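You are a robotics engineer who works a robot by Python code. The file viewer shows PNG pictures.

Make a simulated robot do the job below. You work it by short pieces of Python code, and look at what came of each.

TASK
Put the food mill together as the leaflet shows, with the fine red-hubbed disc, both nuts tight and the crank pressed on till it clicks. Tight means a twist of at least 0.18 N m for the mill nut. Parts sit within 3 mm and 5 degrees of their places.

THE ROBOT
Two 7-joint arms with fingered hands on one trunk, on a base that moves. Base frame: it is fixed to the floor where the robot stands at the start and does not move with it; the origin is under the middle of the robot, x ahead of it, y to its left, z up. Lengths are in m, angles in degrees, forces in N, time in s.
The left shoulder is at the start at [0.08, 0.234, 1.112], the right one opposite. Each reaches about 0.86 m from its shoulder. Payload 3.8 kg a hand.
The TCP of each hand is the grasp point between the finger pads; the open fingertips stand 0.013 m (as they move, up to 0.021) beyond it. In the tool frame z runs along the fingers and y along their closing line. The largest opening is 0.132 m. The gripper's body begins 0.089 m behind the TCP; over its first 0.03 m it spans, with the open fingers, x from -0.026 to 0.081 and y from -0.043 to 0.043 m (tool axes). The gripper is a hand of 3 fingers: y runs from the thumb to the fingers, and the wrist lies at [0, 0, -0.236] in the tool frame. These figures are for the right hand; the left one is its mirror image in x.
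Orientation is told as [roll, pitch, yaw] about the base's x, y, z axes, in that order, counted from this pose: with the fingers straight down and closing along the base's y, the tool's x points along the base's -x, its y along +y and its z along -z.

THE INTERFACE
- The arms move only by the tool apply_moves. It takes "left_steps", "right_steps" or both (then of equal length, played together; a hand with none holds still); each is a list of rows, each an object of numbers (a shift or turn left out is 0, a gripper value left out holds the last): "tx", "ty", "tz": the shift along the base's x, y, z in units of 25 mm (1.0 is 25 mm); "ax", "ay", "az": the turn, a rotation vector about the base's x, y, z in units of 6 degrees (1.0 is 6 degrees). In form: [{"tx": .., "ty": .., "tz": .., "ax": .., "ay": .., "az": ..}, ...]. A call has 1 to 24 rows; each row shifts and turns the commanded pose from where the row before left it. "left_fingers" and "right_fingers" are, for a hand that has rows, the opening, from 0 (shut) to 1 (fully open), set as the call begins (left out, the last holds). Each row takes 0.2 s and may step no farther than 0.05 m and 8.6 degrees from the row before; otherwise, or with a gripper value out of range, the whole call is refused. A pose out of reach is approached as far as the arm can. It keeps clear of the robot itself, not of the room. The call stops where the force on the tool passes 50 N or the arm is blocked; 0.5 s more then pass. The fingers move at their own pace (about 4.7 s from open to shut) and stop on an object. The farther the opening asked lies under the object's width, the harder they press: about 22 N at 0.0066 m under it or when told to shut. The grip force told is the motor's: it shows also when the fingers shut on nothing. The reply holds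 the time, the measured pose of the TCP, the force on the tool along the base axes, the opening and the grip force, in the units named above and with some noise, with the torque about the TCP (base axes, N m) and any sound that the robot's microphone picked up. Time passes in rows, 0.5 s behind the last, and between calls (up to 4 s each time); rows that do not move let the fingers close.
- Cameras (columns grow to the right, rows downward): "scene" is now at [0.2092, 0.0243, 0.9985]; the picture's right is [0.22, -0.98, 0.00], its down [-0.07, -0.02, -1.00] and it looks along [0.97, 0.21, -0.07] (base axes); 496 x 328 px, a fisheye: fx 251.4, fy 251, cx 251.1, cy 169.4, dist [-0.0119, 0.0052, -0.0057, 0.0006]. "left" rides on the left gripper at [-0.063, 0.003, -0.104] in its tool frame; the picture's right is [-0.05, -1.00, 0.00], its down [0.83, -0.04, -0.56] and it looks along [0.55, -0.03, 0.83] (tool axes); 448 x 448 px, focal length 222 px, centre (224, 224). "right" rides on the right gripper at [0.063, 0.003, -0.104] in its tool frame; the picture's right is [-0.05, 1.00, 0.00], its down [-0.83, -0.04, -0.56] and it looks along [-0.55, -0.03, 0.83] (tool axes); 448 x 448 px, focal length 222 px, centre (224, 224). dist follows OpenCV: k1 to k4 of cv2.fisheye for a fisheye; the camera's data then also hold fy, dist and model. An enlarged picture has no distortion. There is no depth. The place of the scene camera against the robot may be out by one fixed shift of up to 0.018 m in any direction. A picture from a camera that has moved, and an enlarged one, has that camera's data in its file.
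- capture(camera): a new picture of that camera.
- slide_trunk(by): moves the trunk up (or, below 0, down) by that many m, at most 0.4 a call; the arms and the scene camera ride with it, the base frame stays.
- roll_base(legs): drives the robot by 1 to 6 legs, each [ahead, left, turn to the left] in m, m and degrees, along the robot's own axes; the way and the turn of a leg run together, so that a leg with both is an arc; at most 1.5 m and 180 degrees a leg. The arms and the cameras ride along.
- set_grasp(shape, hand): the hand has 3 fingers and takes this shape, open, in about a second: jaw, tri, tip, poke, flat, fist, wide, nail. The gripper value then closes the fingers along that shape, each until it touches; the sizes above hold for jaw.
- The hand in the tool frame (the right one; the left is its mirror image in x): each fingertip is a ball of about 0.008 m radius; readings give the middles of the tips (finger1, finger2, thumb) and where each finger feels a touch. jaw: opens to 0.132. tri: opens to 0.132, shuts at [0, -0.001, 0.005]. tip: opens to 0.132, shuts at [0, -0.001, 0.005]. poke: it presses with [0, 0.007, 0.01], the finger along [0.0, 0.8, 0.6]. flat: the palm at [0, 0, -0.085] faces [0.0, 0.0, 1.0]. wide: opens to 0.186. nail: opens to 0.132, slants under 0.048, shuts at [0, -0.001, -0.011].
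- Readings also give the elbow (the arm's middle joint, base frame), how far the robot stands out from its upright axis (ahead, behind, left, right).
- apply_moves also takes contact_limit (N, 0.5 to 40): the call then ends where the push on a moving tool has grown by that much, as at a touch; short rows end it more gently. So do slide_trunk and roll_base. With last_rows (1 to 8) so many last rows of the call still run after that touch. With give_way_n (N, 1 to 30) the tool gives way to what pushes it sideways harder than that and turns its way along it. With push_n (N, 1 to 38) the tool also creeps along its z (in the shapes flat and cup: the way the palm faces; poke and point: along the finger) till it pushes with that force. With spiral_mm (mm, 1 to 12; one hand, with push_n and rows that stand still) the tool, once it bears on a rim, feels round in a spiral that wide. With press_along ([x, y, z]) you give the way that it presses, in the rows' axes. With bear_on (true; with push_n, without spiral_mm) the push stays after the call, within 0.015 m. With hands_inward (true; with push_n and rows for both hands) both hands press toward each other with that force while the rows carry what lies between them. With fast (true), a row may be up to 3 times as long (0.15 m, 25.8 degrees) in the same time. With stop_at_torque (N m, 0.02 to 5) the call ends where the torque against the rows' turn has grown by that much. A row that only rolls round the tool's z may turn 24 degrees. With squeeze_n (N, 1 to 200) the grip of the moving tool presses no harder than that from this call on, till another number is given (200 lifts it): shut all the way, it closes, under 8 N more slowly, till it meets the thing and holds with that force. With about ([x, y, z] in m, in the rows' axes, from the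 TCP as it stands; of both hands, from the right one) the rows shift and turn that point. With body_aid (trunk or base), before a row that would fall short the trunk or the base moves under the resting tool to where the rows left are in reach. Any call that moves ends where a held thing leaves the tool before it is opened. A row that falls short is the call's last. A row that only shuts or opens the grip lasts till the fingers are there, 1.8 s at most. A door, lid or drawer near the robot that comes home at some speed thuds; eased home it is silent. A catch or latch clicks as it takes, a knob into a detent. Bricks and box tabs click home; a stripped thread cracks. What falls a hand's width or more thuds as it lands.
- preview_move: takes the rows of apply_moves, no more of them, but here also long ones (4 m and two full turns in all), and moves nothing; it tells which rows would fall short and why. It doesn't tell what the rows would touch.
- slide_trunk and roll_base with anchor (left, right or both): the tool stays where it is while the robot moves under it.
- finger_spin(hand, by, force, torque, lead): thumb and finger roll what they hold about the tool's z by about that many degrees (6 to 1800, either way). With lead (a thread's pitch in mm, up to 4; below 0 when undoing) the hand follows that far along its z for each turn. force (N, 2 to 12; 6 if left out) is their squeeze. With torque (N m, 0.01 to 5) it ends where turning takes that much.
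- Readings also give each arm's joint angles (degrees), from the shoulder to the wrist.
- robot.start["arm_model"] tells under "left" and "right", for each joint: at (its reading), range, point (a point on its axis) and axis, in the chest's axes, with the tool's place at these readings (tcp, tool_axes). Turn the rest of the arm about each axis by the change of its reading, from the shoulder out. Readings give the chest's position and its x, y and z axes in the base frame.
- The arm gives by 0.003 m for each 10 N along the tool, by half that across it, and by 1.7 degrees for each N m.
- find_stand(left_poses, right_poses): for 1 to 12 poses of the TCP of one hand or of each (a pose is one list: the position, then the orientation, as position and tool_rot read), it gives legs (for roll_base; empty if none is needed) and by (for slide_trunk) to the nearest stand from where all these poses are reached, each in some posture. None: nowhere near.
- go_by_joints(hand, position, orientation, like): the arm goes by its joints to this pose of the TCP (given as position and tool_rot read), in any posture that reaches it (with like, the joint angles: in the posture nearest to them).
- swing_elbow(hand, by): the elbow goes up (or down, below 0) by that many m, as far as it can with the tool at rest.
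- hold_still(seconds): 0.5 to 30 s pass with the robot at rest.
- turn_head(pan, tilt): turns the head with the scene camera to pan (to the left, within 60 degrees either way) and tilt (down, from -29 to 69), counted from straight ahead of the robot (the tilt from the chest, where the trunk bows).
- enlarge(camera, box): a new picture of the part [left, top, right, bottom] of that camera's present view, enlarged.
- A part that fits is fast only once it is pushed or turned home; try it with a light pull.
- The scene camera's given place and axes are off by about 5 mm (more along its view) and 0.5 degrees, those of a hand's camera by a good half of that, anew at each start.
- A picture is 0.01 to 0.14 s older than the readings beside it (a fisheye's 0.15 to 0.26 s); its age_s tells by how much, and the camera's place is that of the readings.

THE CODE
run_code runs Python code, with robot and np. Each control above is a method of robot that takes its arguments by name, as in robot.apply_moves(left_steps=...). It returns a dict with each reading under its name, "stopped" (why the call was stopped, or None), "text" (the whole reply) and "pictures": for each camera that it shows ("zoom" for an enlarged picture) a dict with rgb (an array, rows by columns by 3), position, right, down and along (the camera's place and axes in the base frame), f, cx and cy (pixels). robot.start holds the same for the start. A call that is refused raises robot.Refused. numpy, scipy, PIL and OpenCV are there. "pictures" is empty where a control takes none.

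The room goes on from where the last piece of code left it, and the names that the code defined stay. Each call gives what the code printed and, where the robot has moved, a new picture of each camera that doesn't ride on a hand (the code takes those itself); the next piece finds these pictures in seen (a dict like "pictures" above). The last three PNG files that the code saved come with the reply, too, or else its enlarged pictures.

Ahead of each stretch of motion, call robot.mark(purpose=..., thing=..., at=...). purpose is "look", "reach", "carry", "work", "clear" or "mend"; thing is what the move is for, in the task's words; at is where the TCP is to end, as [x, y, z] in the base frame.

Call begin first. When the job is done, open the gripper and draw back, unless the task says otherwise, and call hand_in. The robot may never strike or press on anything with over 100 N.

Request:
begin()

```text
The code runs in /workdir/runs/start0.
t: 0.0
left_position: [0.431, 0.2671, 1.1164]
left_tool_rot: [0.0, -0.1, 0.0]
left_force: [0.0, -0.4, 0.1]
left_wrist_torque: [0.01, -0.01, 0.0]
left_gripper_width: 0.1319
left_finger_force: 0.1
left_shape: jaw
left_fingertips: [[-0.0114, 0.0734, 0.0052], [0.0123, 0.0739, 0.0052], [-0.001, -0.075, 0.0041]]
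left_joint angles: [118.1, 81.9, -54.3, 104.4, -64.7, 115.2, -31.9]
left_elbow: [0.2674, 0.4759, 1.2136]
right_position: [0.3561, -0.1056, 1.1677]
right_tool_rot: [0.0, 0.0, 0.1]
right_force: [-0.8, -0.2, -0.7]
right_wrist_torque: [0.02, 0.0, -0.02]
right_gripper_width: 0.1319
right_finger_force: 0.1
right_shape: jaw
right_fingertips: [[0.012, 0.074, 0.0051], [-0.0122, 0.0733, 0.0051], [0.0, -0.0743, 0.0042]]
right_joint angles: [146.2, 65.0, -72.1, 107.0, 131.6, -105.0, -8.2]
right_elbow: [0.2921, -0.3823, 1.3084]
trunk travel left (down, up): [-0.401, 0.081]
robot x, y, heading: [0.0007, -0.0017, -0.0]
stands out: [0.519, 0.28, 0.547, 0.446]
chest position: [0.0342, -0.0002, 1.1013]
chest axes: [[0.9154, 0.0, -0.4025], [0.0, 1.0, 0.0], [0.4025, 0.0, 0.9154]]
head pan, tilt: [12.4, 4.1]
at 0 s; pictures: scene
```

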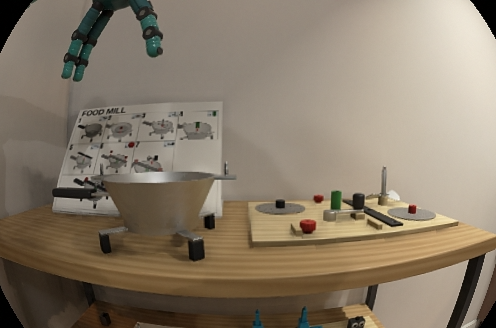

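```python
from PIL import Image
import json
def save(p,name):
    Image.fromarray(np.asarray(p['rgb']).astype(np.uint8)).save(name)
print(robot.start.keys())
s=robot.start['pictures']['scene']
print({k:v for k,v in s.items() if k!='rgb'})
r=robot.enlarge(camera='scene',box=[50,90,230,220]); save(r['pictures']['zoom'],'a.png'); print({k:v for k,v in r['pictures']['zoom'].items() if k!='rgb'}, r['pictures']['zoom']['rgb'].shape)
r=robot.enlarge(camera='scene',box=[240,150,470,260]); save(r['pictures']['zoom'],'b.png')
print(robot.start['arm_model'])
```

```text
dict_keys(['stopped', 'text', 't', 'left_position', 'left_tool_rot', 'left_force', 'left_wrist_torque', 'left_gripper_width', 'left_finger_force', 'left_shape', 'left_fingertips', 'left_joint angles', 'left_elbow', 'right_position', 'right_tool_rot', 'right_force', 'right_wrist_torque', 'right_gripper_width', 'right_finger_force', 'right_shape', 'right_fingertips', 'right_joint angles', 'right_elbow', 'trunk travel left (down, up)', 'robot x, y, heading', 'stands out', 'chest position', 'chest axes', 'head pan, tilt', 'pictures', 'arm_model'])
{'position': array([0.2092, 0.0243, 0.9985]), 'right': array([ 0.2152, -0.9766,  0.    ]), 'down': array([-0.0698, -0.0154, -0.9974]), 'along': array([ 0.9741,  0.2146, -0.0715]), 'f': 251.4, 'cx': 251.1, 'cy': 169.4, 'fy': 251.0, 'dist': array([-0.0119,  0.0052, -0.0057,  0.0006]), 'model': 'fisheye', 'age_s': 0.202}
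{'position': array([0.2092, 0.0243, 0.9985]), 'right': array([ 0.2152, -0.9766,  0.    ]), 'down': array([-0.0698, -0.0154, -0.9974]), 'along': array([ 0.9741,  0.2146, -0.0715]), 'f': 490.0, 'cx': 537.0, 'cy': 288.3, 'age_s': 0.202} (496, 496, 3)
{'left': {'at': [118.11, 81.87, -54.31, 104.41, -64.66, 115.16, -31.91], 'range': [[-66.0, 170.0], [-23.0, 147.0], [-147.0, 147.0], [2.0, 144.0], [-164.0, 164.0], [-115.0, 115.0], [-172.0, 172.0]], 'point': [[0.02, 0.1739, 0.0], [0.038, 0.234, 0.0287], [0.0745, 0.3118, 0.0731], [0.1706, 0.4759, 0.1981], [0.2096, 0.4215, 0.2721], [0.2637, 0.2661, 0.3899], [0.2858, 0.2661, 0.3396]], 'axis': [[0.0, -0.9553, -0.2955], [-0.4711, -0.2607, 0.8427], [-0.3772, -0.804, -0.4596], [0.8478, -0.1001, -0.5208], [-0.2671, 0.7678, -0.5824], [0.7769, 0.5291, 0.3413], [-0.4026, 0.0005, 0.9154]], 'slides': [False, False, False, False, False, False, False], 'tcp': [0.3588, 0.266, 0.1736], 'tool_axes': [[-0.9154, -0.0006, -0.4026], [-0.0004, 1.0, -0.0007], [0.4026, -0.0005, -0.9154]]}, 'right': {'at': [146.18, 65.03, -72.06, 106.96, 131.59, -105.0, -8.18], 'range': [[-66.0, 170.0], [-23.0, 147.0], [-147.0, 147.0], [2.0, 144.0], [-164.0, 164.0], [-115.0, 115.0], [-172.0, 172.0]], 'point': [[0.02, -0.1739, 0.0], [0.0314, -0.2319, 0.0357], [0.0675, -0.2844, 0.1084], [0.1558, -0.3824, 0.2939], [0.1696, -0.2996, 0.3476], [0.174, -0.1061, 0.4068], [0.1962, -0.1061, 0.3564]], 'axis': [[0.0, -0.9553, 0.2955], [0.8308, -0.1645, -0.5317], [0.3736, -0.5435, 0.7517], [-0.9175, -0.0971, 0.3857], [0.0217, 0.9561, 0.2924], [0.9061, -0.1424, 0.3984], [0.4026, 0.0002, -0.9154]], 'slides': [False, False, False, False, False, False, False], 'tcp': [0.2692, -0.1061, 0.1904], 'tool_axes': [[-0.9154, 0.0001, -0.4026], [0.0, 1.0, 0.0002], [0.4026, 0.0002, -0.9154]]}}
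at 0 s; pictures: a.png, b.png
```

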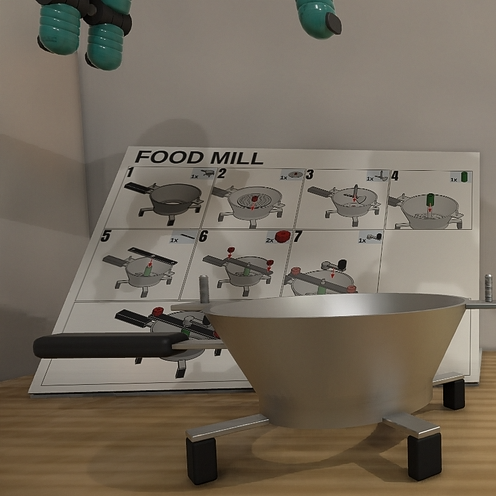

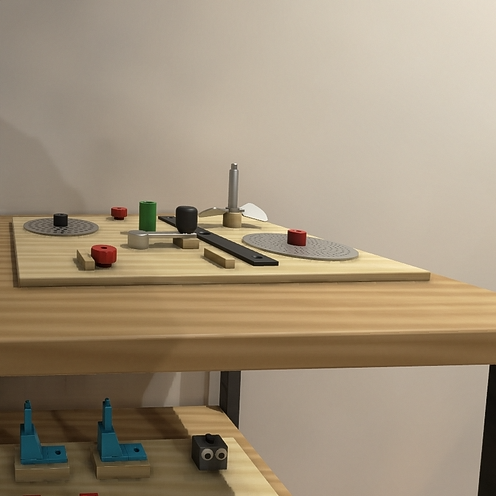

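```python
def zoom(cam,box):
    return robot.enlarge(camera=cam,box=[int(b) for b in box])['pictures']['zoom']
def tile(ps,name,cols=2,scale=1):
    ims=[np.asarray(p['rgb'] if isinstance(p,dict) else p).astype(np.uint8) for p in ps]
    h=max(i.shape[0] for i in ims); w=max(i.shape[1] for i in ims)
    rows=(len(ims)+cols-1)//cols
    T=np.zeros((rows*h,cols*w,3),np.uint8)
    for k,i in enumerate(ims):
        T[(k//cols)*h:(k//cols)*h+i.shape[0],(k%cols)*w:(k%cols)*w+i.shape[1]]=i
    im=Image.fromarray(T)
    if scale!=1: im=im.resize((int(im.width*scale),int(im.height*scale)),Image.LANCZOS)
    im.save(name)
tile([zoom('scene',[70,105,145,155]),zoom('scene',[140,100,222,150]),zoom('scene',[60,135,135,185]),zoom('scene',[110,135,180,185])],'a.png')
L=robot.capture(camera='left')['pictures']['left'];R=robot.capture(camera='right')['pictures']['right']
tile([L,R],'b.png',scale=1.5)
print({k:v for k,v in L.items() if k!='rgb'});print({k:v for k,v in R.items() if k!='rgb'})
```

```text
{'position': array([0.4933, 0.2692, 1.2204]), 'right': array([ 0.054 , -0.9985,  0.0016]), 'down': array([-0.8301, -0.0439,  0.5559]), 'along': array([-0.555 , -0.0313, -0.8313]), 'f': 222.1, 'cx': 224.0, 'cy': 224.0, 'age_s': 0.047}
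{'position': array([ 0.2933, -0.1027,  1.2724]), 'right': array([ 5.250e-02,  9.986e-01, -1.000e-04]), 'down': array([ 0.8309, -0.0436,  0.5547]), 'along': array([ 0.554 , -0.0292, -0.832 ]), 'f': 222.1, 'cx': 224.0, 'cy': 224.0, 'age_s': 0.044}
at 0 s; pictures: a.png, b.png
```

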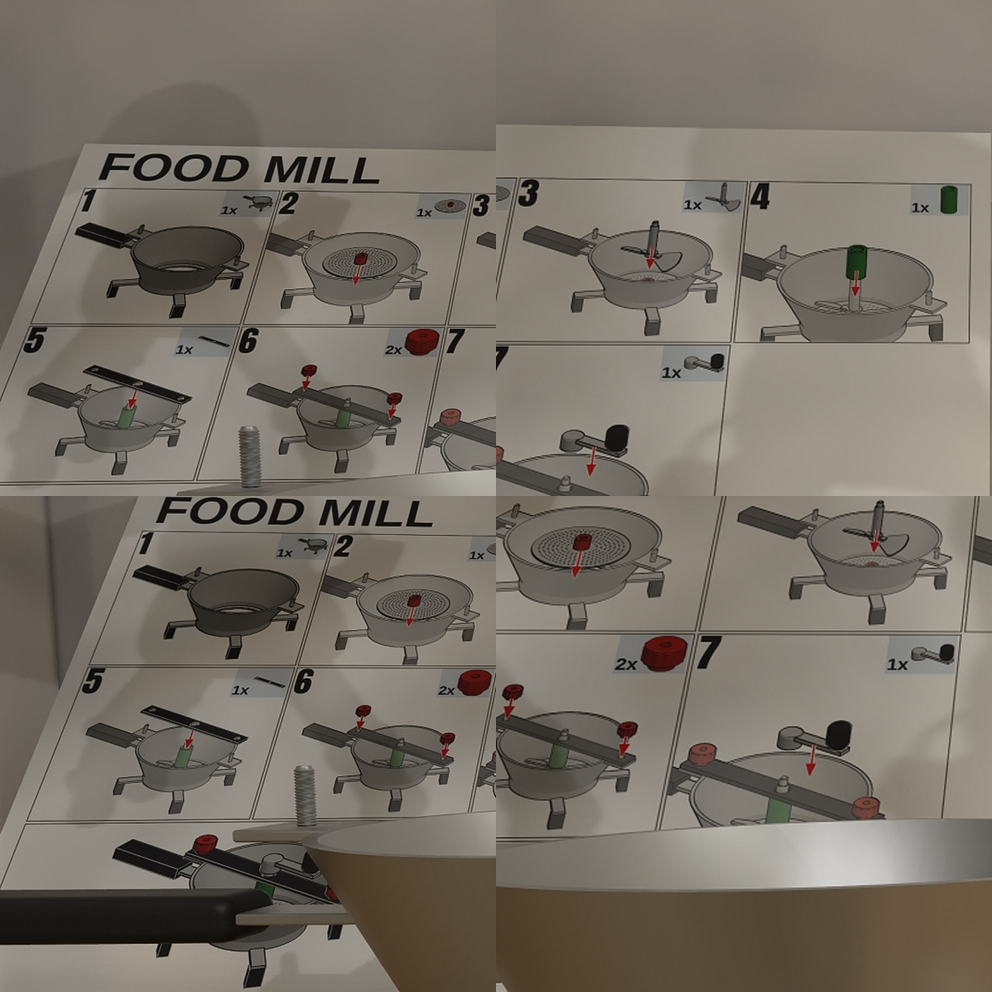

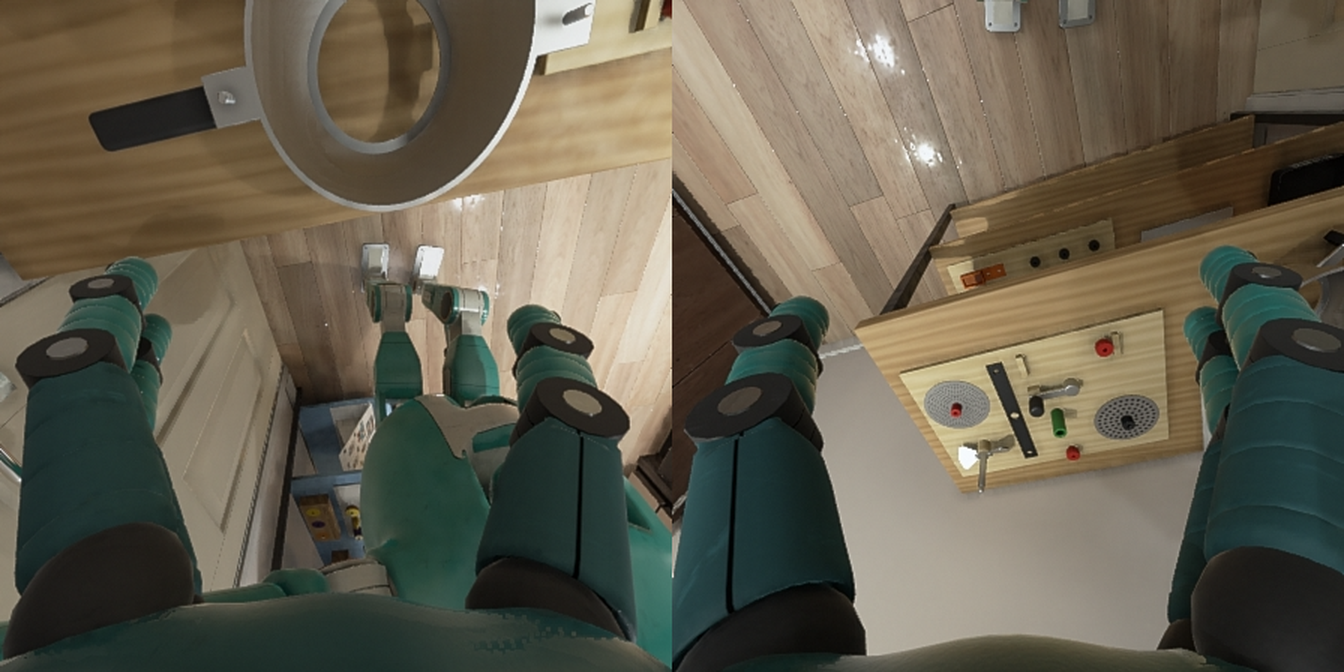

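```python
Z={}
Z['r0']=zoom('right',[140,190,350,340])
Z['r1']=zoom('right',[145,245,235,335])
Z['r2']=zoom('right',[220,215,320,315])
save(Z['r0'],'a.png')
tile([Z['r1'],Z['r2']],'b.png',scale=1.5)
Z['s1']=zoom('scene',[360,160,440,240]);Z['s2']=zoom('scene',[290,170,375,255])
tile([Z['s1'],Z['s2']],'c.png',scale=1.5)
for k in Z: print(k,Z[k]['rgb'].shape,Z[k]['f'],Z[k]['cx'],Z[k]['cy'])
```

```text
r0 (448, 448, 3) 473.8 179.2 136.5
r1 (448, 448, 3) 1105.5 393.2 -104.5
r2 (448, 448, 3) 995.0 17.9 40.3
s1 (496, 496, 3) 960.9 -446.2 94.0
s2 (496, 496, 3) 1214.5 -189.8 9.0
at 0 s; pictures: a.png, b.png, c.png
```

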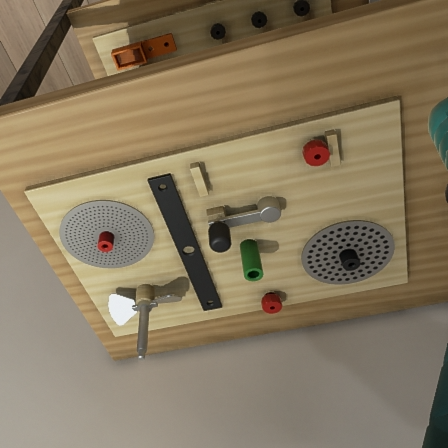

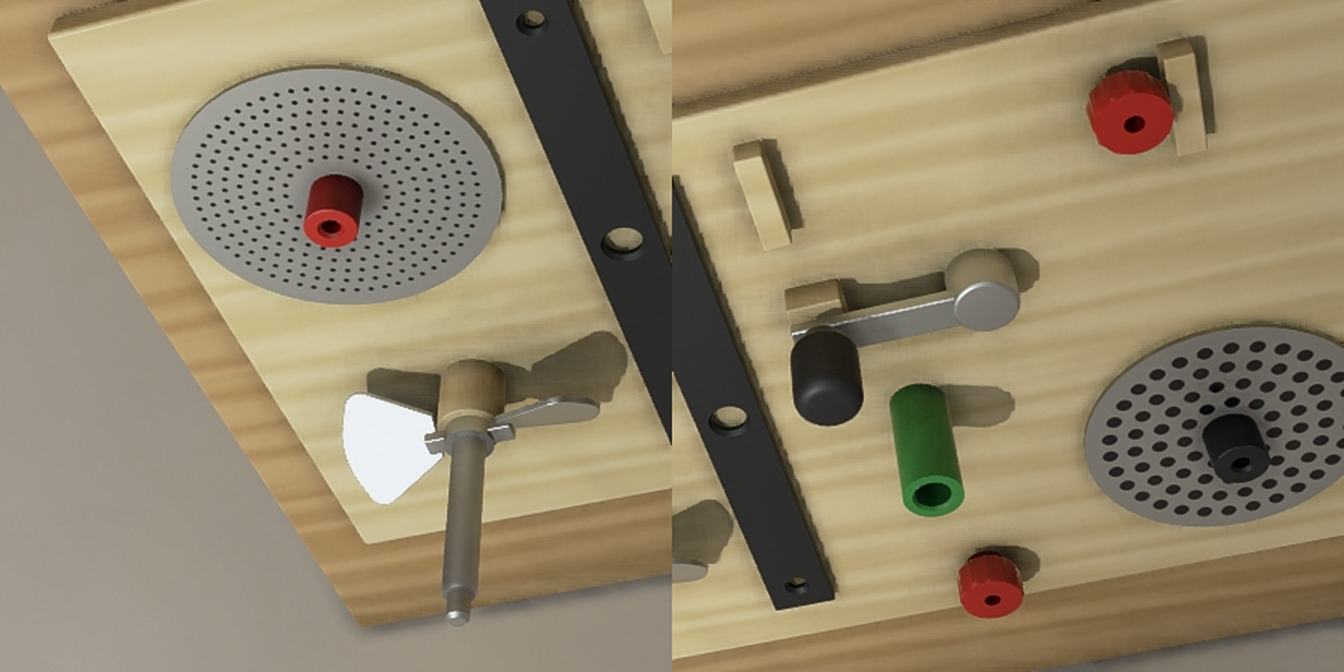

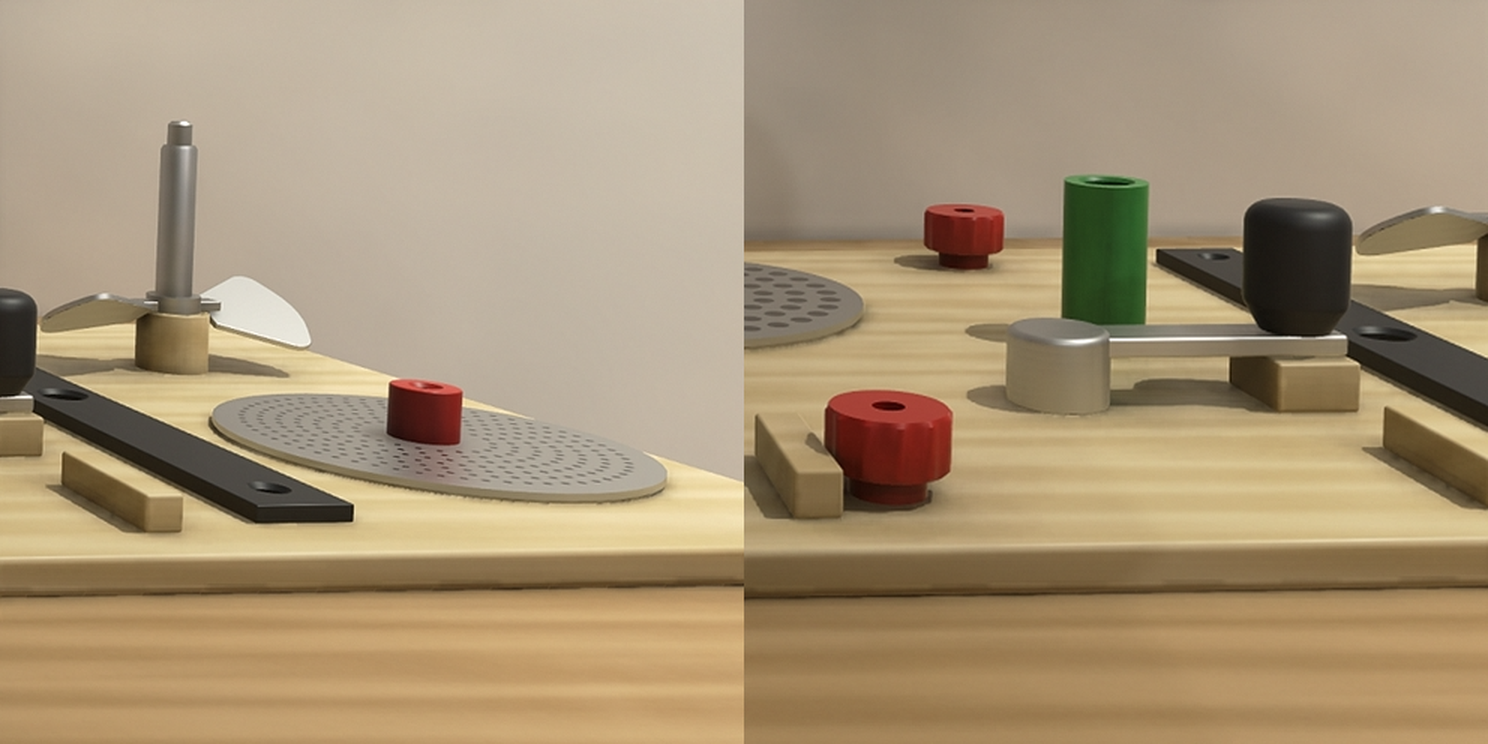

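```python
np.set_printoptions(precision=4,suppress=True,linewidth=150)
def ray(p,u,v):
    d=np.array(p['along'])+np.array(p['right'])*(u-p['cx'])/p['f']+np.array(p['down'])*(v-p['cy'])/p.get('fy',p['f'])
    return np.array(p['position'],float),d/np.linalg.norm(d)
def tri(*rs):
    A=np.zeros((3,3));b=np.zeros(3)
    for o,d in rs:
        M=np.eye(3)-np.outer(d,d);A+=M;b+=M@o
    x=np.linalg.solve(A,b)
    return x,[round(float(np.linalg.norm(np.cross(x-o,d)))*1000,1) for o,d in rs]
def onz(p,u,v,z):
    o,d=ray(p,u,v);return o+d*(z-o[2])/d[2]
def proj(p,X):
    X=np.asarray(X,float)-p['position']
    z=X@p['along'];return np.stack([p['cx']+p['f']*(X@p['right'])/z,p['cy']+p.get('fy',p['f'])*(X@p['down'])/z],-1)
def T(n,a,ua,b,ub):
    print(n,*tri(ray(Z[a],ua[0]/1.5,ua[1]/1.5),ray(Z[b],ub[0]/1.5,ub[1]/1.5)))
T('hub top','r1',(331,227),'s1',(425,385))
T('rotor top','r1',(458,617),'s1',(180,123))
T('bar near hole','r1',(532,22),'s1',(268,487))
T('bar mid hole','r1',(622,244),'s1',(62,394))
T('bar far hole','r2',(796-672,585),'s2',(1213-744,257))
T('nutA','r2',(1134-672,124),'s2',(887-744,405))
T('nutB','r2',(992-672,600),'s2',(964-744,210))
T('sleeve','r2',(933-672,494),'s2',(1107-744,181))
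T('crank hub','r2',(987-672,305),'s2',(1058-744,329))
T('crank knob','r2',(828-672,397),'s2',(1298-744,205))
Z['l1']=zoom('left',[50,0,250,200]);Z['l2']=zoom('left',[250,0,448,198]);
Z['s3']=zoom('scene',[85,150,145,210]);Z['s4']=zoom('scene',[190,150,250,210])
tile([Z['l1'],Z['l2'],Z['s3'],Z['s4']],'a.png')
Z['s5']=zoom('scene',[40,110,250,290]);tile([Z['s5']],'b.png',cols=1,scale=2)
```

```text
hub top [ 0.6914 -0.2054  0.8946] [2.7, 2.7]
rotor top [ 0.7956 -0.1698  0.9664] [2.1, 2.1]
bar near hole [ 0.6191 -0.136   0.8817] [1.8, 1.8]
bar mid hole [ 0.7189 -0.1125  0.8804] [1.8, 1.8]
bar far hole [ 0.8188 -0.0883  0.8793] [1.9, 1.9]
nutA [0.5754 0.0182 0.895 ] [0.5, 0.5]
nutB [ 0.8142 -0.0107  0.8925] [1.1, 1.1]
sleeve [ 0.7172 -0.0415  0.9188] [0.7, 0.7]
crank hub [ 0.6511 -0.0226  0.8939] [0.2, 0.2]
crank knob [ 0.663  -0.0779  0.9229] [1.5, 1.5]
at 0 s; pictures: a.png, b.png
```

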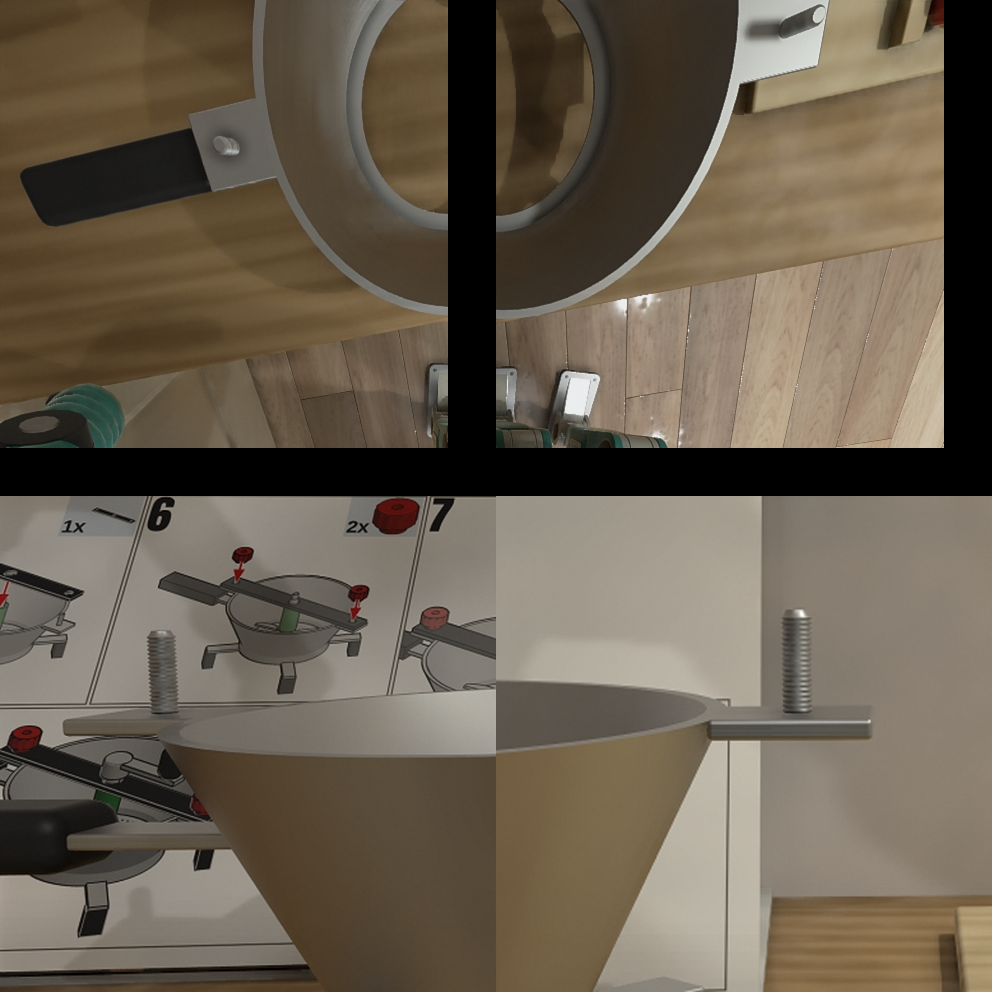

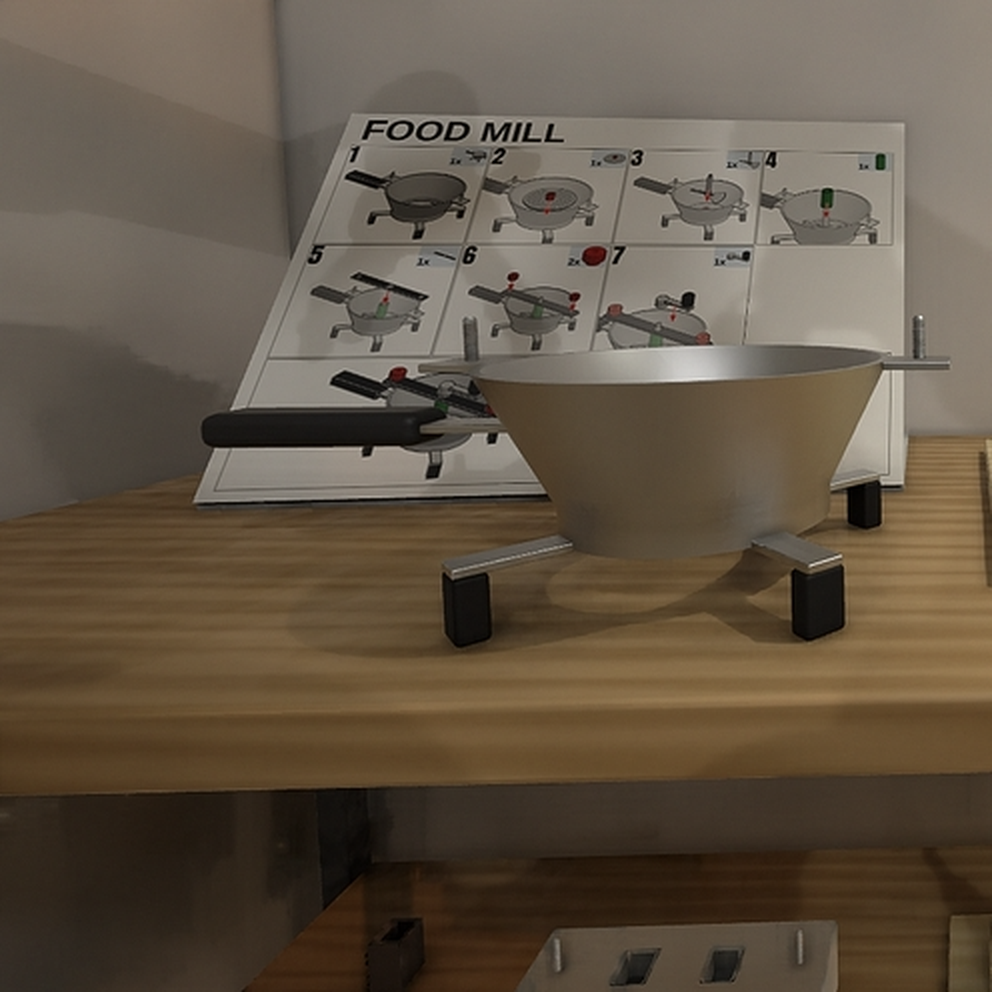

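```python
def T1(n,a,ua,b,ub):
    x,e=tri(ray(Z[a],*ua),ray(Z[b],*ub));print(n,x,e);return x
a=T1('L stud top','l1',(222,145),'s3',(161,632-496))
b=T1('R stud top','l2',(818-496,15),'s4',(796-496,611-496))
c=T1('L stud base','l1',(230,147),'s3',(165,712-496))
d=T1('R stud base','l2',(786-496,29),'s4',(797-496,712-496))
T1('R ear corner','l2',(818-496,65),'s4',(871-496,721-496))
T1('L ear corner','l1',(213,191),'s3',(64,720-496))
print(np.linalg.norm(a-b),(a+b)/2,np.degrees(np.arctan2(*(a-b)[[1,0]])))
Z['l3']=zoom('left',[150,0,370,220]);tile([Z['l3']],'a.png',cols=1,scale=2)
Z['s6']=zoom('scene',[360,160,410,210]);Z['s7']=zoom('scene',[318,185,373,240]);Z['s8']=zoom('scene',[283,200,333,250]);Z['s9']=zoom('scene',[385,185,440,240])
tile([Z['s6'],Z['s7'],Z['s8'],Z['s9']],'b.png')
tile([zoom('scene',[120,140,175,180]),zoom('scene',[135,105,185,145])],'c.png',scale=1.5)
```

```text
L stud top [0.4986 0.3333 0.9827] [1.4, 1.4]
R stud top [0.5462 0.1369 0.9817] [2.7, 2.7]
L stud base [0.4989 0.3347 0.9634] [2.2, 2.2]
R stud base [0.546  0.1368 0.9624] [2.7, 2.7]
R ear corner [0.5366 0.1193 0.9619] [2.7, 2.7]
L ear corner [0.4823 0.3447 0.963 ] [1.6, 1.6]
0.20210261598805299 [0.5224 0.2351 0.9822] 103.63260754852804
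at 0 s; pictures: a.png, b.png, c.png
```

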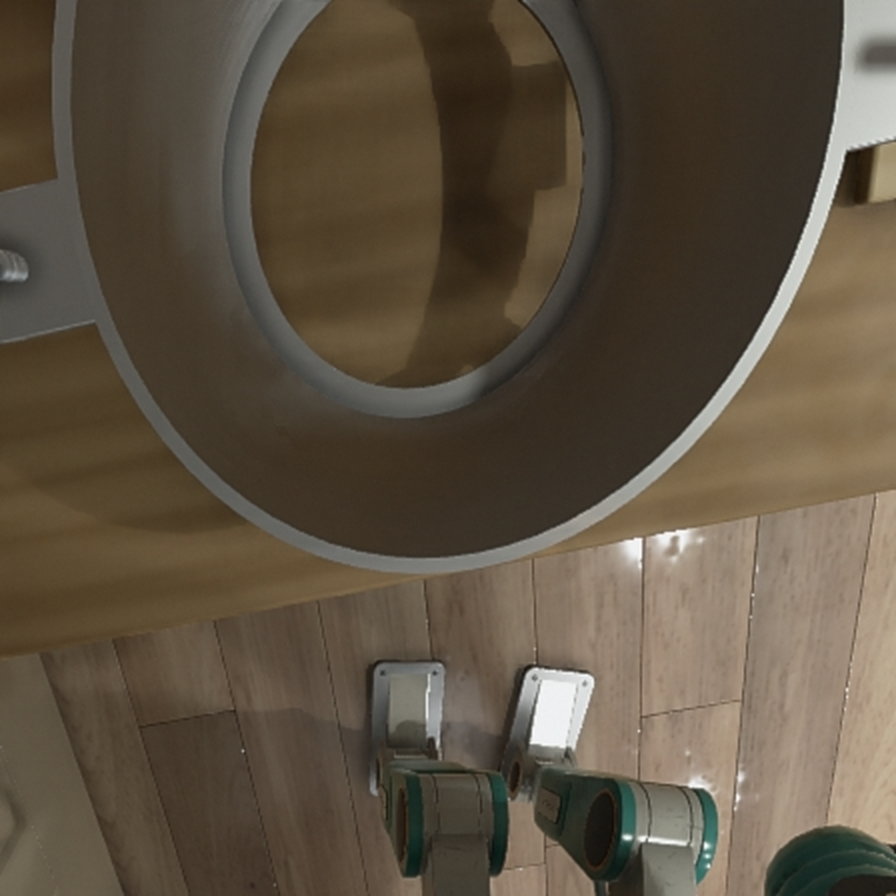

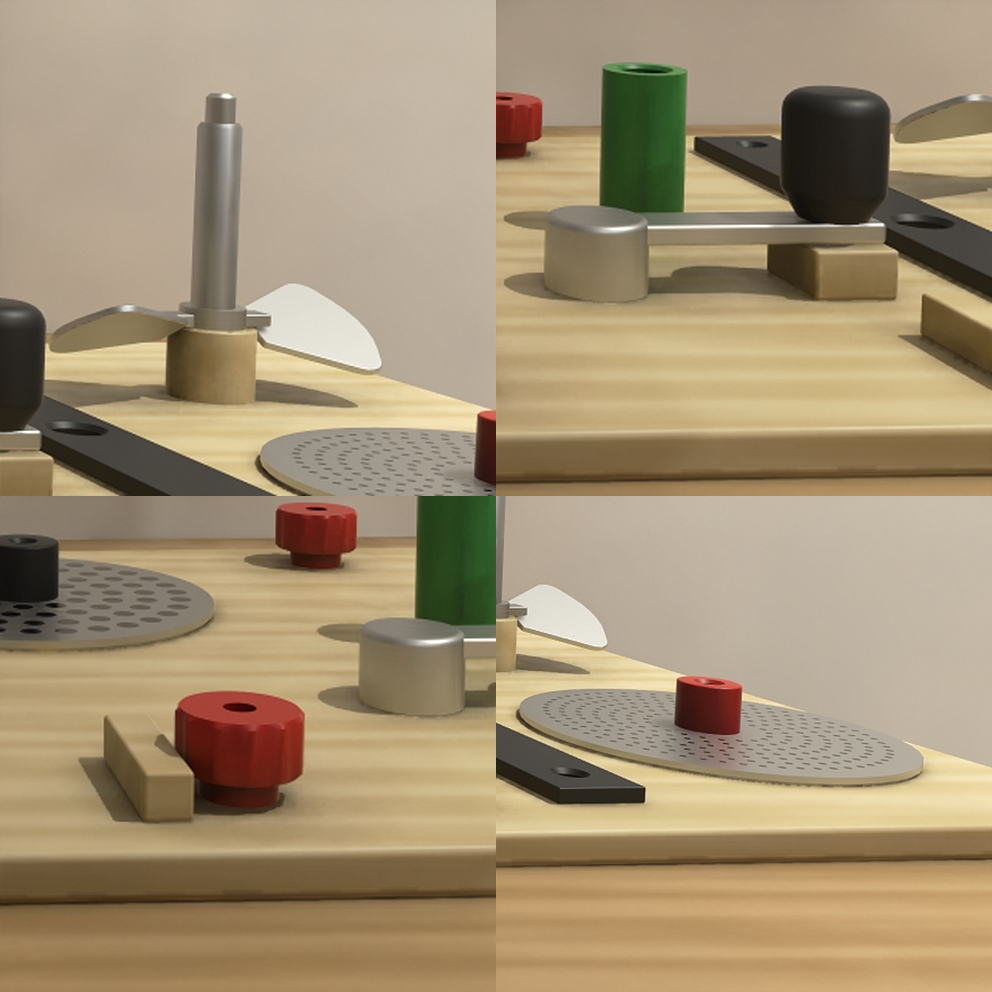

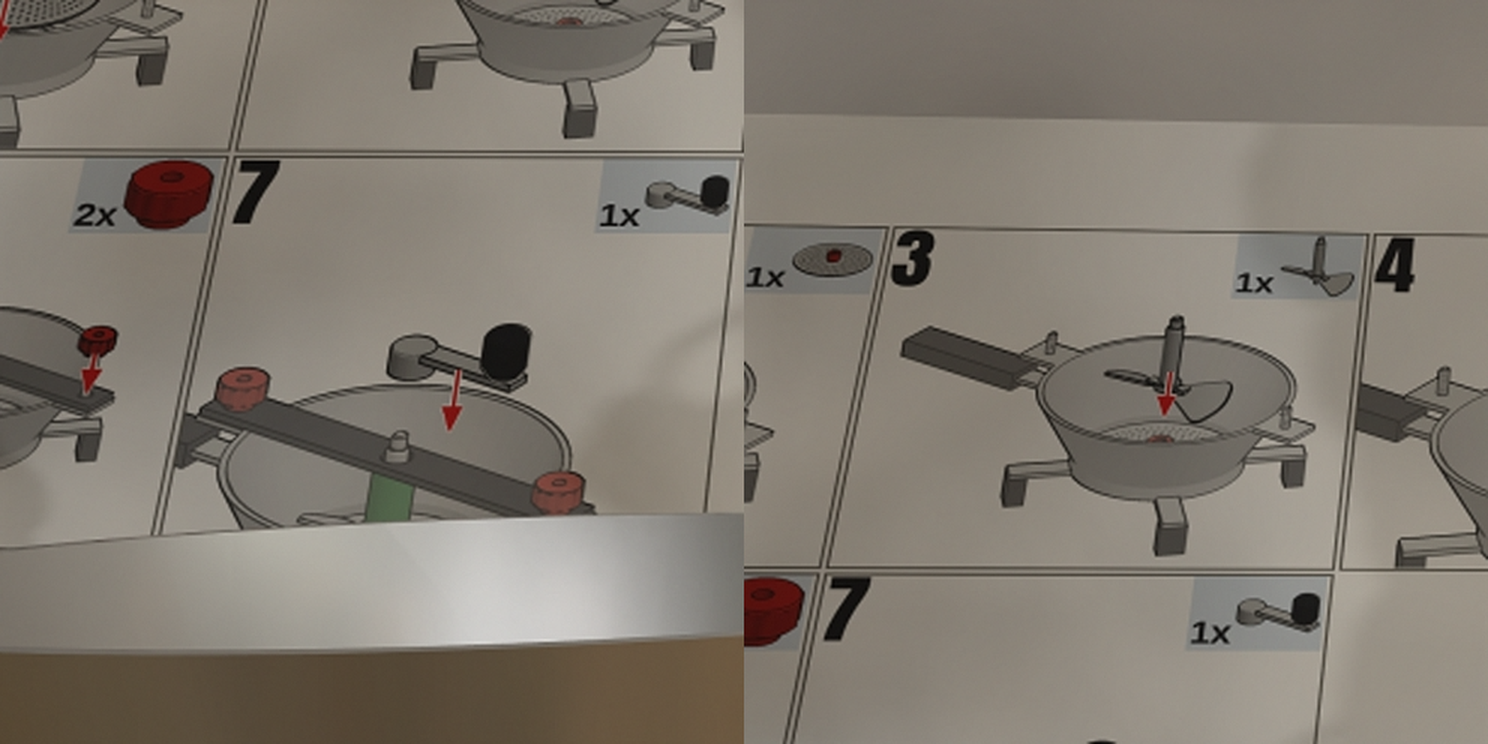

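```python
Z['s10']=zoom('scene',[240,150,470,260])
print('board corner',T1('bc1','r0',(400,101),'s10',(20,277)),T1('bc2','r0',(25,191),'s10',(430,272)))
for uv in [(0,660),(896,490)]: print('edge',onz(Z['l3'],uv[0]/2,uv[1]/2,0.866))
for uv in [(0,108),(448,5)]: print('edge',onz(Z['r0'],*uv,0.866))
def fitc(P):
    P=np.array(P);A=np.c_[2*P[:,:2],np.ones(len(P))];s=np.linalg.lstsq(A,(P[:,:2]**2).sum(1),rcond=None)[0]
    r=np.sqrt(s[2]+s[0]**2+s[1]**2);return s[:2],round(r,4),round(1000*np.std(np.linalg.norm(P[:,:2]-s[:2],axis=1)),2)
print('rim in',fitc([onz(Z['l3'],u/2,v/2,0.963) for u,v in [(74,10),(72,120),(110,300),(250,505),(420,558),(600,507),(760,335),(826,150),(842,20)]]))
for z in [0.89,0.9,0.91]:
  print('seat in',z,fitc([onz(Z['l3'],u/2,v/2,z) for u,v in [(330,2),(251,180),(300,328),(405,388),(520,327),(584,150),(527,3)]]))
  print('seat out',z,fitc([onz(Z['l3'],u/2,v/2,z) for u,v in [(275,5),(223,180),(280,350),(405,418),(612,150)]]))
print('disc',fitc([onz(Z['r1'],u/1.5,v/1.5,0.879) for u,v in [(171,180),(330,68),(503,190),(345,304)]]))
def dims(k,X,px): 
    p=Z[k];return np.round(np.array(px)*((np.array(X)-p['position'])@p['along'])/p['f']*1000,1)
print('rotor z offsets',dims('s6',[0.7956,-0.17,0.96],[93-93,123-93,305-93,328-93,397-93]),'w',dims('r1',[0.7956,-0.17,0.96],[35/1.5,24/1.5]))
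print('hub',dims('r1',[0.6914,-0.2054,0.8946],[54/1.5,21/1.5]),dims('s9',[0.6914,-0.2054,0.8946],[729-682]))
print('sleeve',dims('r2',[0.7172,-0.0415,0.9188],[62/1.5,42/1.5]))
print('nut',dims('s8',[0.5754,0.0182,0.895],[129,82,32,100,72]))
print('crank',dims('s7',[0.6511,-0.0226,0.8939],[103,75,18,108,130]))
print('bar w',dims('r2',[0.7189,-0.1125,0.8804],[72/1.5,41/1.5]))
poses=[[0.691,-0.205,0.888,0,0,14],[0.796,-0.17,0.945,0,0,14],[0.796,-0.17,1.03,0,0,14],[0.717,-0.04,0.91,0,0,14],[0.719,-0.1125,0.885,0,0,14],[0.814,-0.011,0.89,0,0,14],[0.575,0.018,0.89,0,0,104],[0.522,0.235,0.91,0,0,60],[0.522,0.235,1.05,0,0,60],[0.522,0.235,0.97,0,0,104],[0.4986,0.333,0.98,0,0,60],[0.546,0.137,0.98,0,0,60]]
print(robot.find_stand(right_poses=poses)['text'])
```

```text
bc1 [0.5256 0.0931 0.8785] [2.1, 2.1]
bc2 [ 0.6225 -0.2856  0.8757] [3.6, 3.6]
board corner [0.5256 0.0931 0.8785] [ 0.6225 -0.2856  0.8757]
edge [0.3706 0.3818 0.866 ]
edge [0.4503 0.0522 0.866 ]
edge [ 0.5207 -0.2926  0.866 ]
edge [0.4389 0.1238 0.866 ]
rim in (array([0.5206, 0.2374]), np.float64(0.0826), np.float64(0.59))
seat in 0.89 (array([0.5221, 0.2371]), np.float64(0.0473), np.float64(0.53))
seat out 0.89 (array([0.5218, 0.2371]), np.float64(0.0556), np.float64(0.58))
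seat in 0.9 (array([0.5212, 0.238 ]), np.float64(0.0459), np.float64(0.51))
seat out 0.9 (array([0.521 , 0.2381]), np.float64(0.0539), np.float64(0.56))
seat in 0.91 (array([0.5203, 0.239 ]), np.float64(0.0444), np.float64(0.5))
seat out 0.91 (array([0.5201, 0.2391]), np.float64(0.0522), np.float64(0.54))
disc (array([ 0.6899, -0.2073]), np.float64(0.0547), np.float64(0.11))
rotor z offsets [ 0.   9.  63.9 70.8 91.6] w [11.4  7.8]
hub [17.5  6.8] [15.7]
sleeve [21.9 14.8]
nut [25.3 16.1  6.3 19.6 14.1]
crank [24.2 17.6  4.2 25.4 30.5]
bar w [27.1 15.4]
legs: [[0.225, 0.075, 0.0], [0.0, 0.0, 15.0]]
by: 0.0
at 0 s; pictures: scene, 027_zoom.png
```

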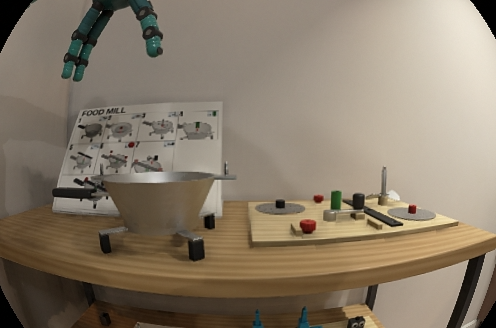

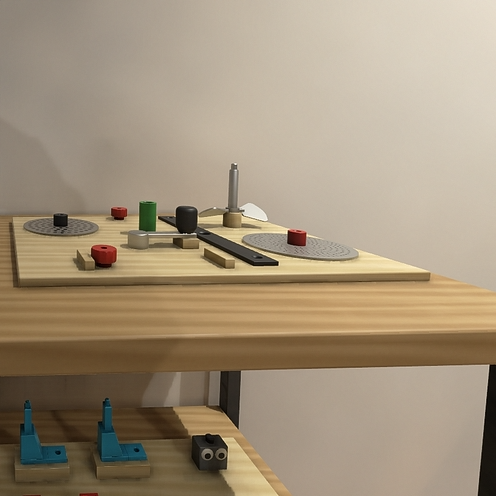

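```python
from scipy.spatial.transform import Rotation as Rot
from scipy.optimize import least_squares
R0=np.diag([-1.,1,-1])
def Rm(rpy): return Rot.from_euler('xyz',rpy,degrees=True).as_matrix()@R0
def rpy_of(R): return Rot.from_matrix(R@R0.T).as_euler('xyz',degrees=True)
AM=robot.start['arm_model']
def fk(h,q):
    m=AM[h];R=np.eye(3);t=np.zeros(3);pts=[]
    for i in range(7):
        a=np.array(m['axis'][i]);p=np.array(m['point'][i]);pts.append(R@p+t)
        Ri=Rot.from_rotvec(a*np.radians(q[i]-m['at'][i])).as_matrix()
        t=R@(p-Ri@p)+t;R=R@Ri
    return R@np.array(m['tcp'])+t,R@np.array(m['tool_axes']).T,pts
cp0=np.array(robot.start['chest position']);cR0=np.array(robot.start['chest axes']).T
def chest(st):
    Rz=Rot.from_euler('z',st[2],degrees=True).as_matrix();return Rz@cp0+[st[0],st[1],0],Rz@cR0
def ik(h,p,R,q0,ch):
    cp,cR=ch;pl=cR.T@(np.array(p)-cp);Rl=cR.T@R;rg=np.array(AM[h]['range'])
    def f(q):
        a,b,_=fk(h,q);return np.r_[(a-pl)*1000,np.degrees(Rot.from_matrix(b@Rl.T).as_rotvec())*3,(q-q0)*0.02]
    s=least_squares(f,np.clip(q0,rg[:,0]+.5,rg[:,1]-.5),bounds=(rg[:,0],rg[:,1]))
    return s.x,np.linalg.norm(s.fun[:6]),cR@fk(h,s.x)[2][3]+cp
for st in [(0.14,0.07,14),(0.17,0.07,14)]:
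    print(st);q=np.array(AM['right']['at'])
    for P in poses:
        q,e,el=ik('right',P[:3],Rm(P[3:]),q,chest(st));print(P,q.round(0),round(e,1),el.round(2))
    q=np.array(AM['left']['at'])
    for P in [[0.47,0.43,1.05,0,15,60],[0.478,0.42,1.0,0,30,104],[0.483,0.396,0.945,0,30,104]]:
        q,e,el=ik('left',P[:3],Rm(P[3:]),q,chest(st));print('L',P,q.round(0),round(e,1),el.round(2),Rm(P[3:])[:,2])
for uv in [(193,503),(903,488)]: print('leaflet foot',onz(Z['s5'],uv[0]/2,uv[1]/2,0.866))
for uv in [(465,643),(818,638),(865,528)]: print('foot',onz(Z['s5'],uv[0]/2,uv[1]/2,0.866))
T1('handle end near corner','l1',(48,225),'s5',(203/2,420/2))
for uv in [(22,170),(48,225),(192,128),(212,191)]: print('handle',onz(Z['l1'],*uv,0.945))
for uv in [(405,662),(560,668)]: print('toe',onz(Z['l3'],uv[0]/2,uv[1]/2,0.02))
```

```text
(0.14, 0.07, 14)
[0.691, -0.205, 0.888, 0, 0, 14] [113.  97. -96. 106. 102. -76. -59.] 0.0 [ 0.46 -0.39  1.19]
[0.796, -0.17, 0.945, 0, 0, 14] [117.  79. -93.  75. 107. -86. -70.] 0.0 [ 0.53 -0.31  1.19]
[0.796, -0.17, 1.03, 0, 0, 14] [126.  78. -91.  69. 108. -97. -72.] 0.0 [ 0.53 -0.3   1.22]
[0.717, -0.04, 0.91, 0, 0, 14] [118.  73. -93.  97. 104. -80. -42.] 0.0 [ 0.55 -0.29  1.19]
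[0.719, -0.1125, 0.885, 0, 0, 14] [115.  82. -94. 100. 102. -77. -50.] 0.0 [ 0.52 -0.33  1.18]
[0.814, -0.011, 0.89, 0, 0, 14] [115.  56. -92.  65. 106. -82. -58.] 0.0 [ 0.59 -0.2   1.16]
[0.575, 0.018, 0.89, 0, 0, 104] [ 116.   71.  -87.  125.   98.  -78. -101.] 0.0 [ 0.56 -0.27  1.18]
[0.522, 0.235, 0.91, 0, 0, 60] [128.  32. -88.  99. 105. -78. -44.] 0.0 [ 0.57 -0.05  1.2 ]
[0.522, 0.235, 1.05, 0, 0, 60] [139.  35. -79.  91. 117. -91. -49.] 0.0 [ 0.55 -0.06  1.27]
[0.522, 0.235, 0.97, 0, 0, 104] [129.  33. -79.  97. 108. -87. -89.] 0.0 [ 0.57 -0.06  1.21]
[0.4986, 0.333, 0.98, 0, 0, 60] [136.  16. -83.  74. 112. -86. -50.] 0.0 [0.53 0.04 1.22]
[0.546, 0.137, 0.98, 0, 0, 60] [131.  51. -83. 111. 111. -84. -49.] 0.0 [ 0.57 -0.16  1.24]
L [0.47, 0.43, 1.05, 0, 15, 60] [111.  90. -62. 108. -55. 103.   7.] 0.0 [0.25 0.62 1.2 ] [-0.1294 -0.2241 -0.9659]
L [0.478, 0.42, 1.0, 0, 30, 104] [102. 105. -68. 117. -48.  72.  34.] 0.0 [0.17 0.63 1.2 ] [ 0.121  -0.4851 -0.866 ]
L [0.483, 0.396, 0.945, 0, 30, 104] [ 97. 101. -72. 122. -54.  63.  36.] 0.0 [0.18 0.63 1.18] [ 0.121  -0.4851 -0.866 ]
(0.17, 0.07, 14)
[0.691, -0.205, 0.888, 0, 0, 14] [114. 101. -97. 113. 101. -76. -56.] 0.0 [ 0.48 -0.4   1.19]
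[0.796, -0.17, 0.945, 0, 0, 14] [119.  84. -93.  85. 106. -85. -65.] 0.0 [ 0.55 -0.33  1.2 ]
[0.796, -0.17, 1.03, 0, 0, 14] [127.  83. -91.  79. 108. -97. -67.] 0.0 [ 0.54 -0.33  1.22]
[0.717, -0.04, 0.91, 0, 0, 14] [119.  76. -93. 105. 104. -79. -38.] 0.0 [ 0.57 -0.3   1.2 ]
[0.719, -0.1125, 0.885, 0, 0, 14] [115.  85. -95. 107. 101. -76. -46.] 0.0 [ 0.54 -0.34  1.19]
[0.814, -0.011, 0.89, 0, 0, 14] [116.  61. -93.  76. 105. -80. -52.] 0.0 [ 0.61 -0.23  1.17]
[0.575, 0.018, 0.89, 0, 0, 104] [118.  71. -88. 131.  98. -77. -96.] 0.0 [ 0.59 -0.27  1.19]
[0.522, 0.235, 0.91, 0, 0, 60] [129.  31. -88. 103. 105. -77. -39.] 0.0 [ 0.6  -0.05  1.21]
[0.522, 0.235, 1.05, 0, 0, 60] [140.  34. -78.  95. 118. -90. -44.] 0.0 [ 0.58 -0.06  1.27]
[0.522, 0.235, 0.97, 0, 0, 104] [130.  32. -79. 101. 108. -86. -84.] 0.0 [ 0.6  -0.05  1.22]
[0.4986, 0.333, 0.98, 0, 0, 60] [138.  15. -82.  78. 113. -85. -45.] 0.0 [0.55 0.04 1.23]
[0.546, 0.137, 0.98, 0, 0, 60] [132.  51. -83. 116. 112. -83. -44.] 0.0 [ 0.6  -0.16  1.24]
L [0.47, 0.43, 1.05, 0, 15, 60] [111.  95. -61. 114. -52. 101.   8.] 0.0 [0.25 0.62 1.2 ] [-0.1294 -0.2241 -0.9659]
L [0.478, 0.42, 1.0, 0, 30, 104] [102. 111. -69. 122. -46.  71.  33.] 0.0 [0.16 0.63 1.2 ] [ 0.121  -0.4851 -0.866 ]
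L [0.483, 0.396, 0.945, 0, 30, 104] [ 98. 107. -73. 127. -53.  61.  35.] 0.0 [0.18 0.63 1.19] [ 0.121  -0.4851 -0.866 ]
leaflet foot [0.5505 0.5932 0.866 ]
leaflet foot [0.6746 0.1875 0.866 ]
foot [0.436 0.274 0.866]
foot [0.4677 0.1488 0.866 ]
foot [0.593  0.1806 0.866 ]
handle end near corner [0.4616 0.4366 0.9383] [0.6, 0.6]
handle [0.4838 0.4377 0.945 ]
handle [0.4619 0.433  0.945 ]
handle [0.5037 0.3571 0.945 ]
handle [0.4803 0.3516 0.945 ]
toe [0.1042 0.1065 0.02  ]
toe [ 0.1072 -0.1039  0.02  ]
at 0 s; pictures: none, as the robot has not moved
```

```python
def tolocal(P,st):
    Rz=Rot.from_euler('z',-st[2],degrees=True).as_matrix()
    p=Rz@(np.array(P[:3])-[st[0],st[1],0]);return [float(x) for x in p]+[P[3],P[4],P[5]-st[2]]
for st in [(0.14,0.07,14),(0.17,0.07,14),(0.19,0.07,14)]:
    print(st,[ (i,robot.find_stand(right_poses=[tolocal(P,st)])['text'].replace('\n',' ')) for i,P in enumerate(poses)])
    print(robot.find_stand(left_poses=[tolocal(P,st) for P in [[0.478,0.42,1.0,0,30,104],[0.483,0.396,0.945,0,30,104]]])['text'])
```

```text
(0.14, 0.07, 14) [(0, 'legs: [] by: 0.0'), (1, 'legs: [[0.075, 0.0, 0.0]] by: 0.0'), (2, 'legs: [[0.075, 0.0, 0.0]] by: 0.0'), (3, 'legs: [] by: 0.0'), (4, 'legs: [] by: 0.0'), (5, 'legs: [[0.075, 0.0, 0.0]] by: 0.0'), (6, 'legs: [] by: 0.0'), (7, 'legs: [] by: 0.0'), (8, 'legs: [] by: 0.0'), (9, 'legs: [] by: 0.0'), (10, 'legs: [[0.075, 0.0, 0.0]] by: 0.0'), (11, 'legs: [] by: 0.0')]
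legs: []
by: 0.0
(0.17, 0.07, 14) [(0, 'legs: [] by: 0.0'), (1, 'legs: [] by: 0.0'), (2, 'legs: [[0.075, 0.0, 0.0]] by: 0.0'), (3, 'legs: [] by: 0.0'), (4, 'legs: [] by: 0.0'), (5, 'legs: [[0.075, 0.0, 0.0]] by: 0.0'), (6, 'legs: [] by: 0.0'), (7, 'legs: [] by: 0.0'), (8, 'legs: [] by: 0.0'), (9, 'legs: [] by: 0.0'), (10, 'legs: [[0.0, 0.075, 0.0]] by: 0.0'), (11, 'legs: [] by: 0.0')]
legs: []
by: 0.0
(0.19, 0.07, 14) [(0, 'legs: [] by: 0.0'), (1, 'legs: [] by: 0.0'), (2, 'legs: [] by: 0.0'), (3, 'legs: [] by: 0.0'), (4, 'legs: [] by: 0.0'), (5, 'legs: [] by: -0.1'), (6, 'legs: [] by: 0.0'), (7, 'legs: [] by: 0.0'), (8, 'legs: [] by: 0.0'), (9, 'legs: [] by: 0.0'), (10, 'legs: [[0.075, 0.0, 0.0]] by: 0.0'), (11, 'legs: [] by: 0.0')]
legs: []
by: 0.0
at 0 s; pictures: scene
```

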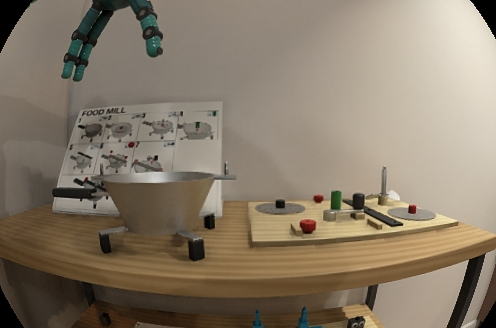

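```python
def row(dp,rv):
    return dict(tx=float(dp[0]/.025),ty=float(dp[1]/.025),tz=float(dp[2]/.025),ax=float(rv[0]/6),ay=float(rv[1]/6),az=float(rv[2]/6))
def rvd(Ra,Rb): return np.degrees(Rot.from_matrix(Rb@Ra.T).as_rotvec())
for st in [(0.16,0.08,14)]:
    p=np.array(robot.start['right_position']);Rr=Rm(robot.start['right_tool_rot']);rows=[]
    for P in poses+[[0.4986,0.333,1.04,0,0,104],[0.4986,0.333,.98,0,0,150],[0.4986,0.333,.98,0,0,14],[0.814,-0.011,1.0,0,0,14]]:
        Q=tolocal(P,st);rows.append(row(np.array(Q[:3])-p,rvd(Rr,Rm(Q[3:]))));p=np.array(Q[:3]);Rr=Rm(Q[3:])
    print(robot.preview_move(right_steps=rows)['text'])
```

```text
every row is in reach
right fingertips at the last pose, as now bent (base frame): [[0.601, -0.173, 0.995], [0.625, -0.173, 0.995], [0.613, -0.322, 0.996]]
at 0 s; pictures: scene
```

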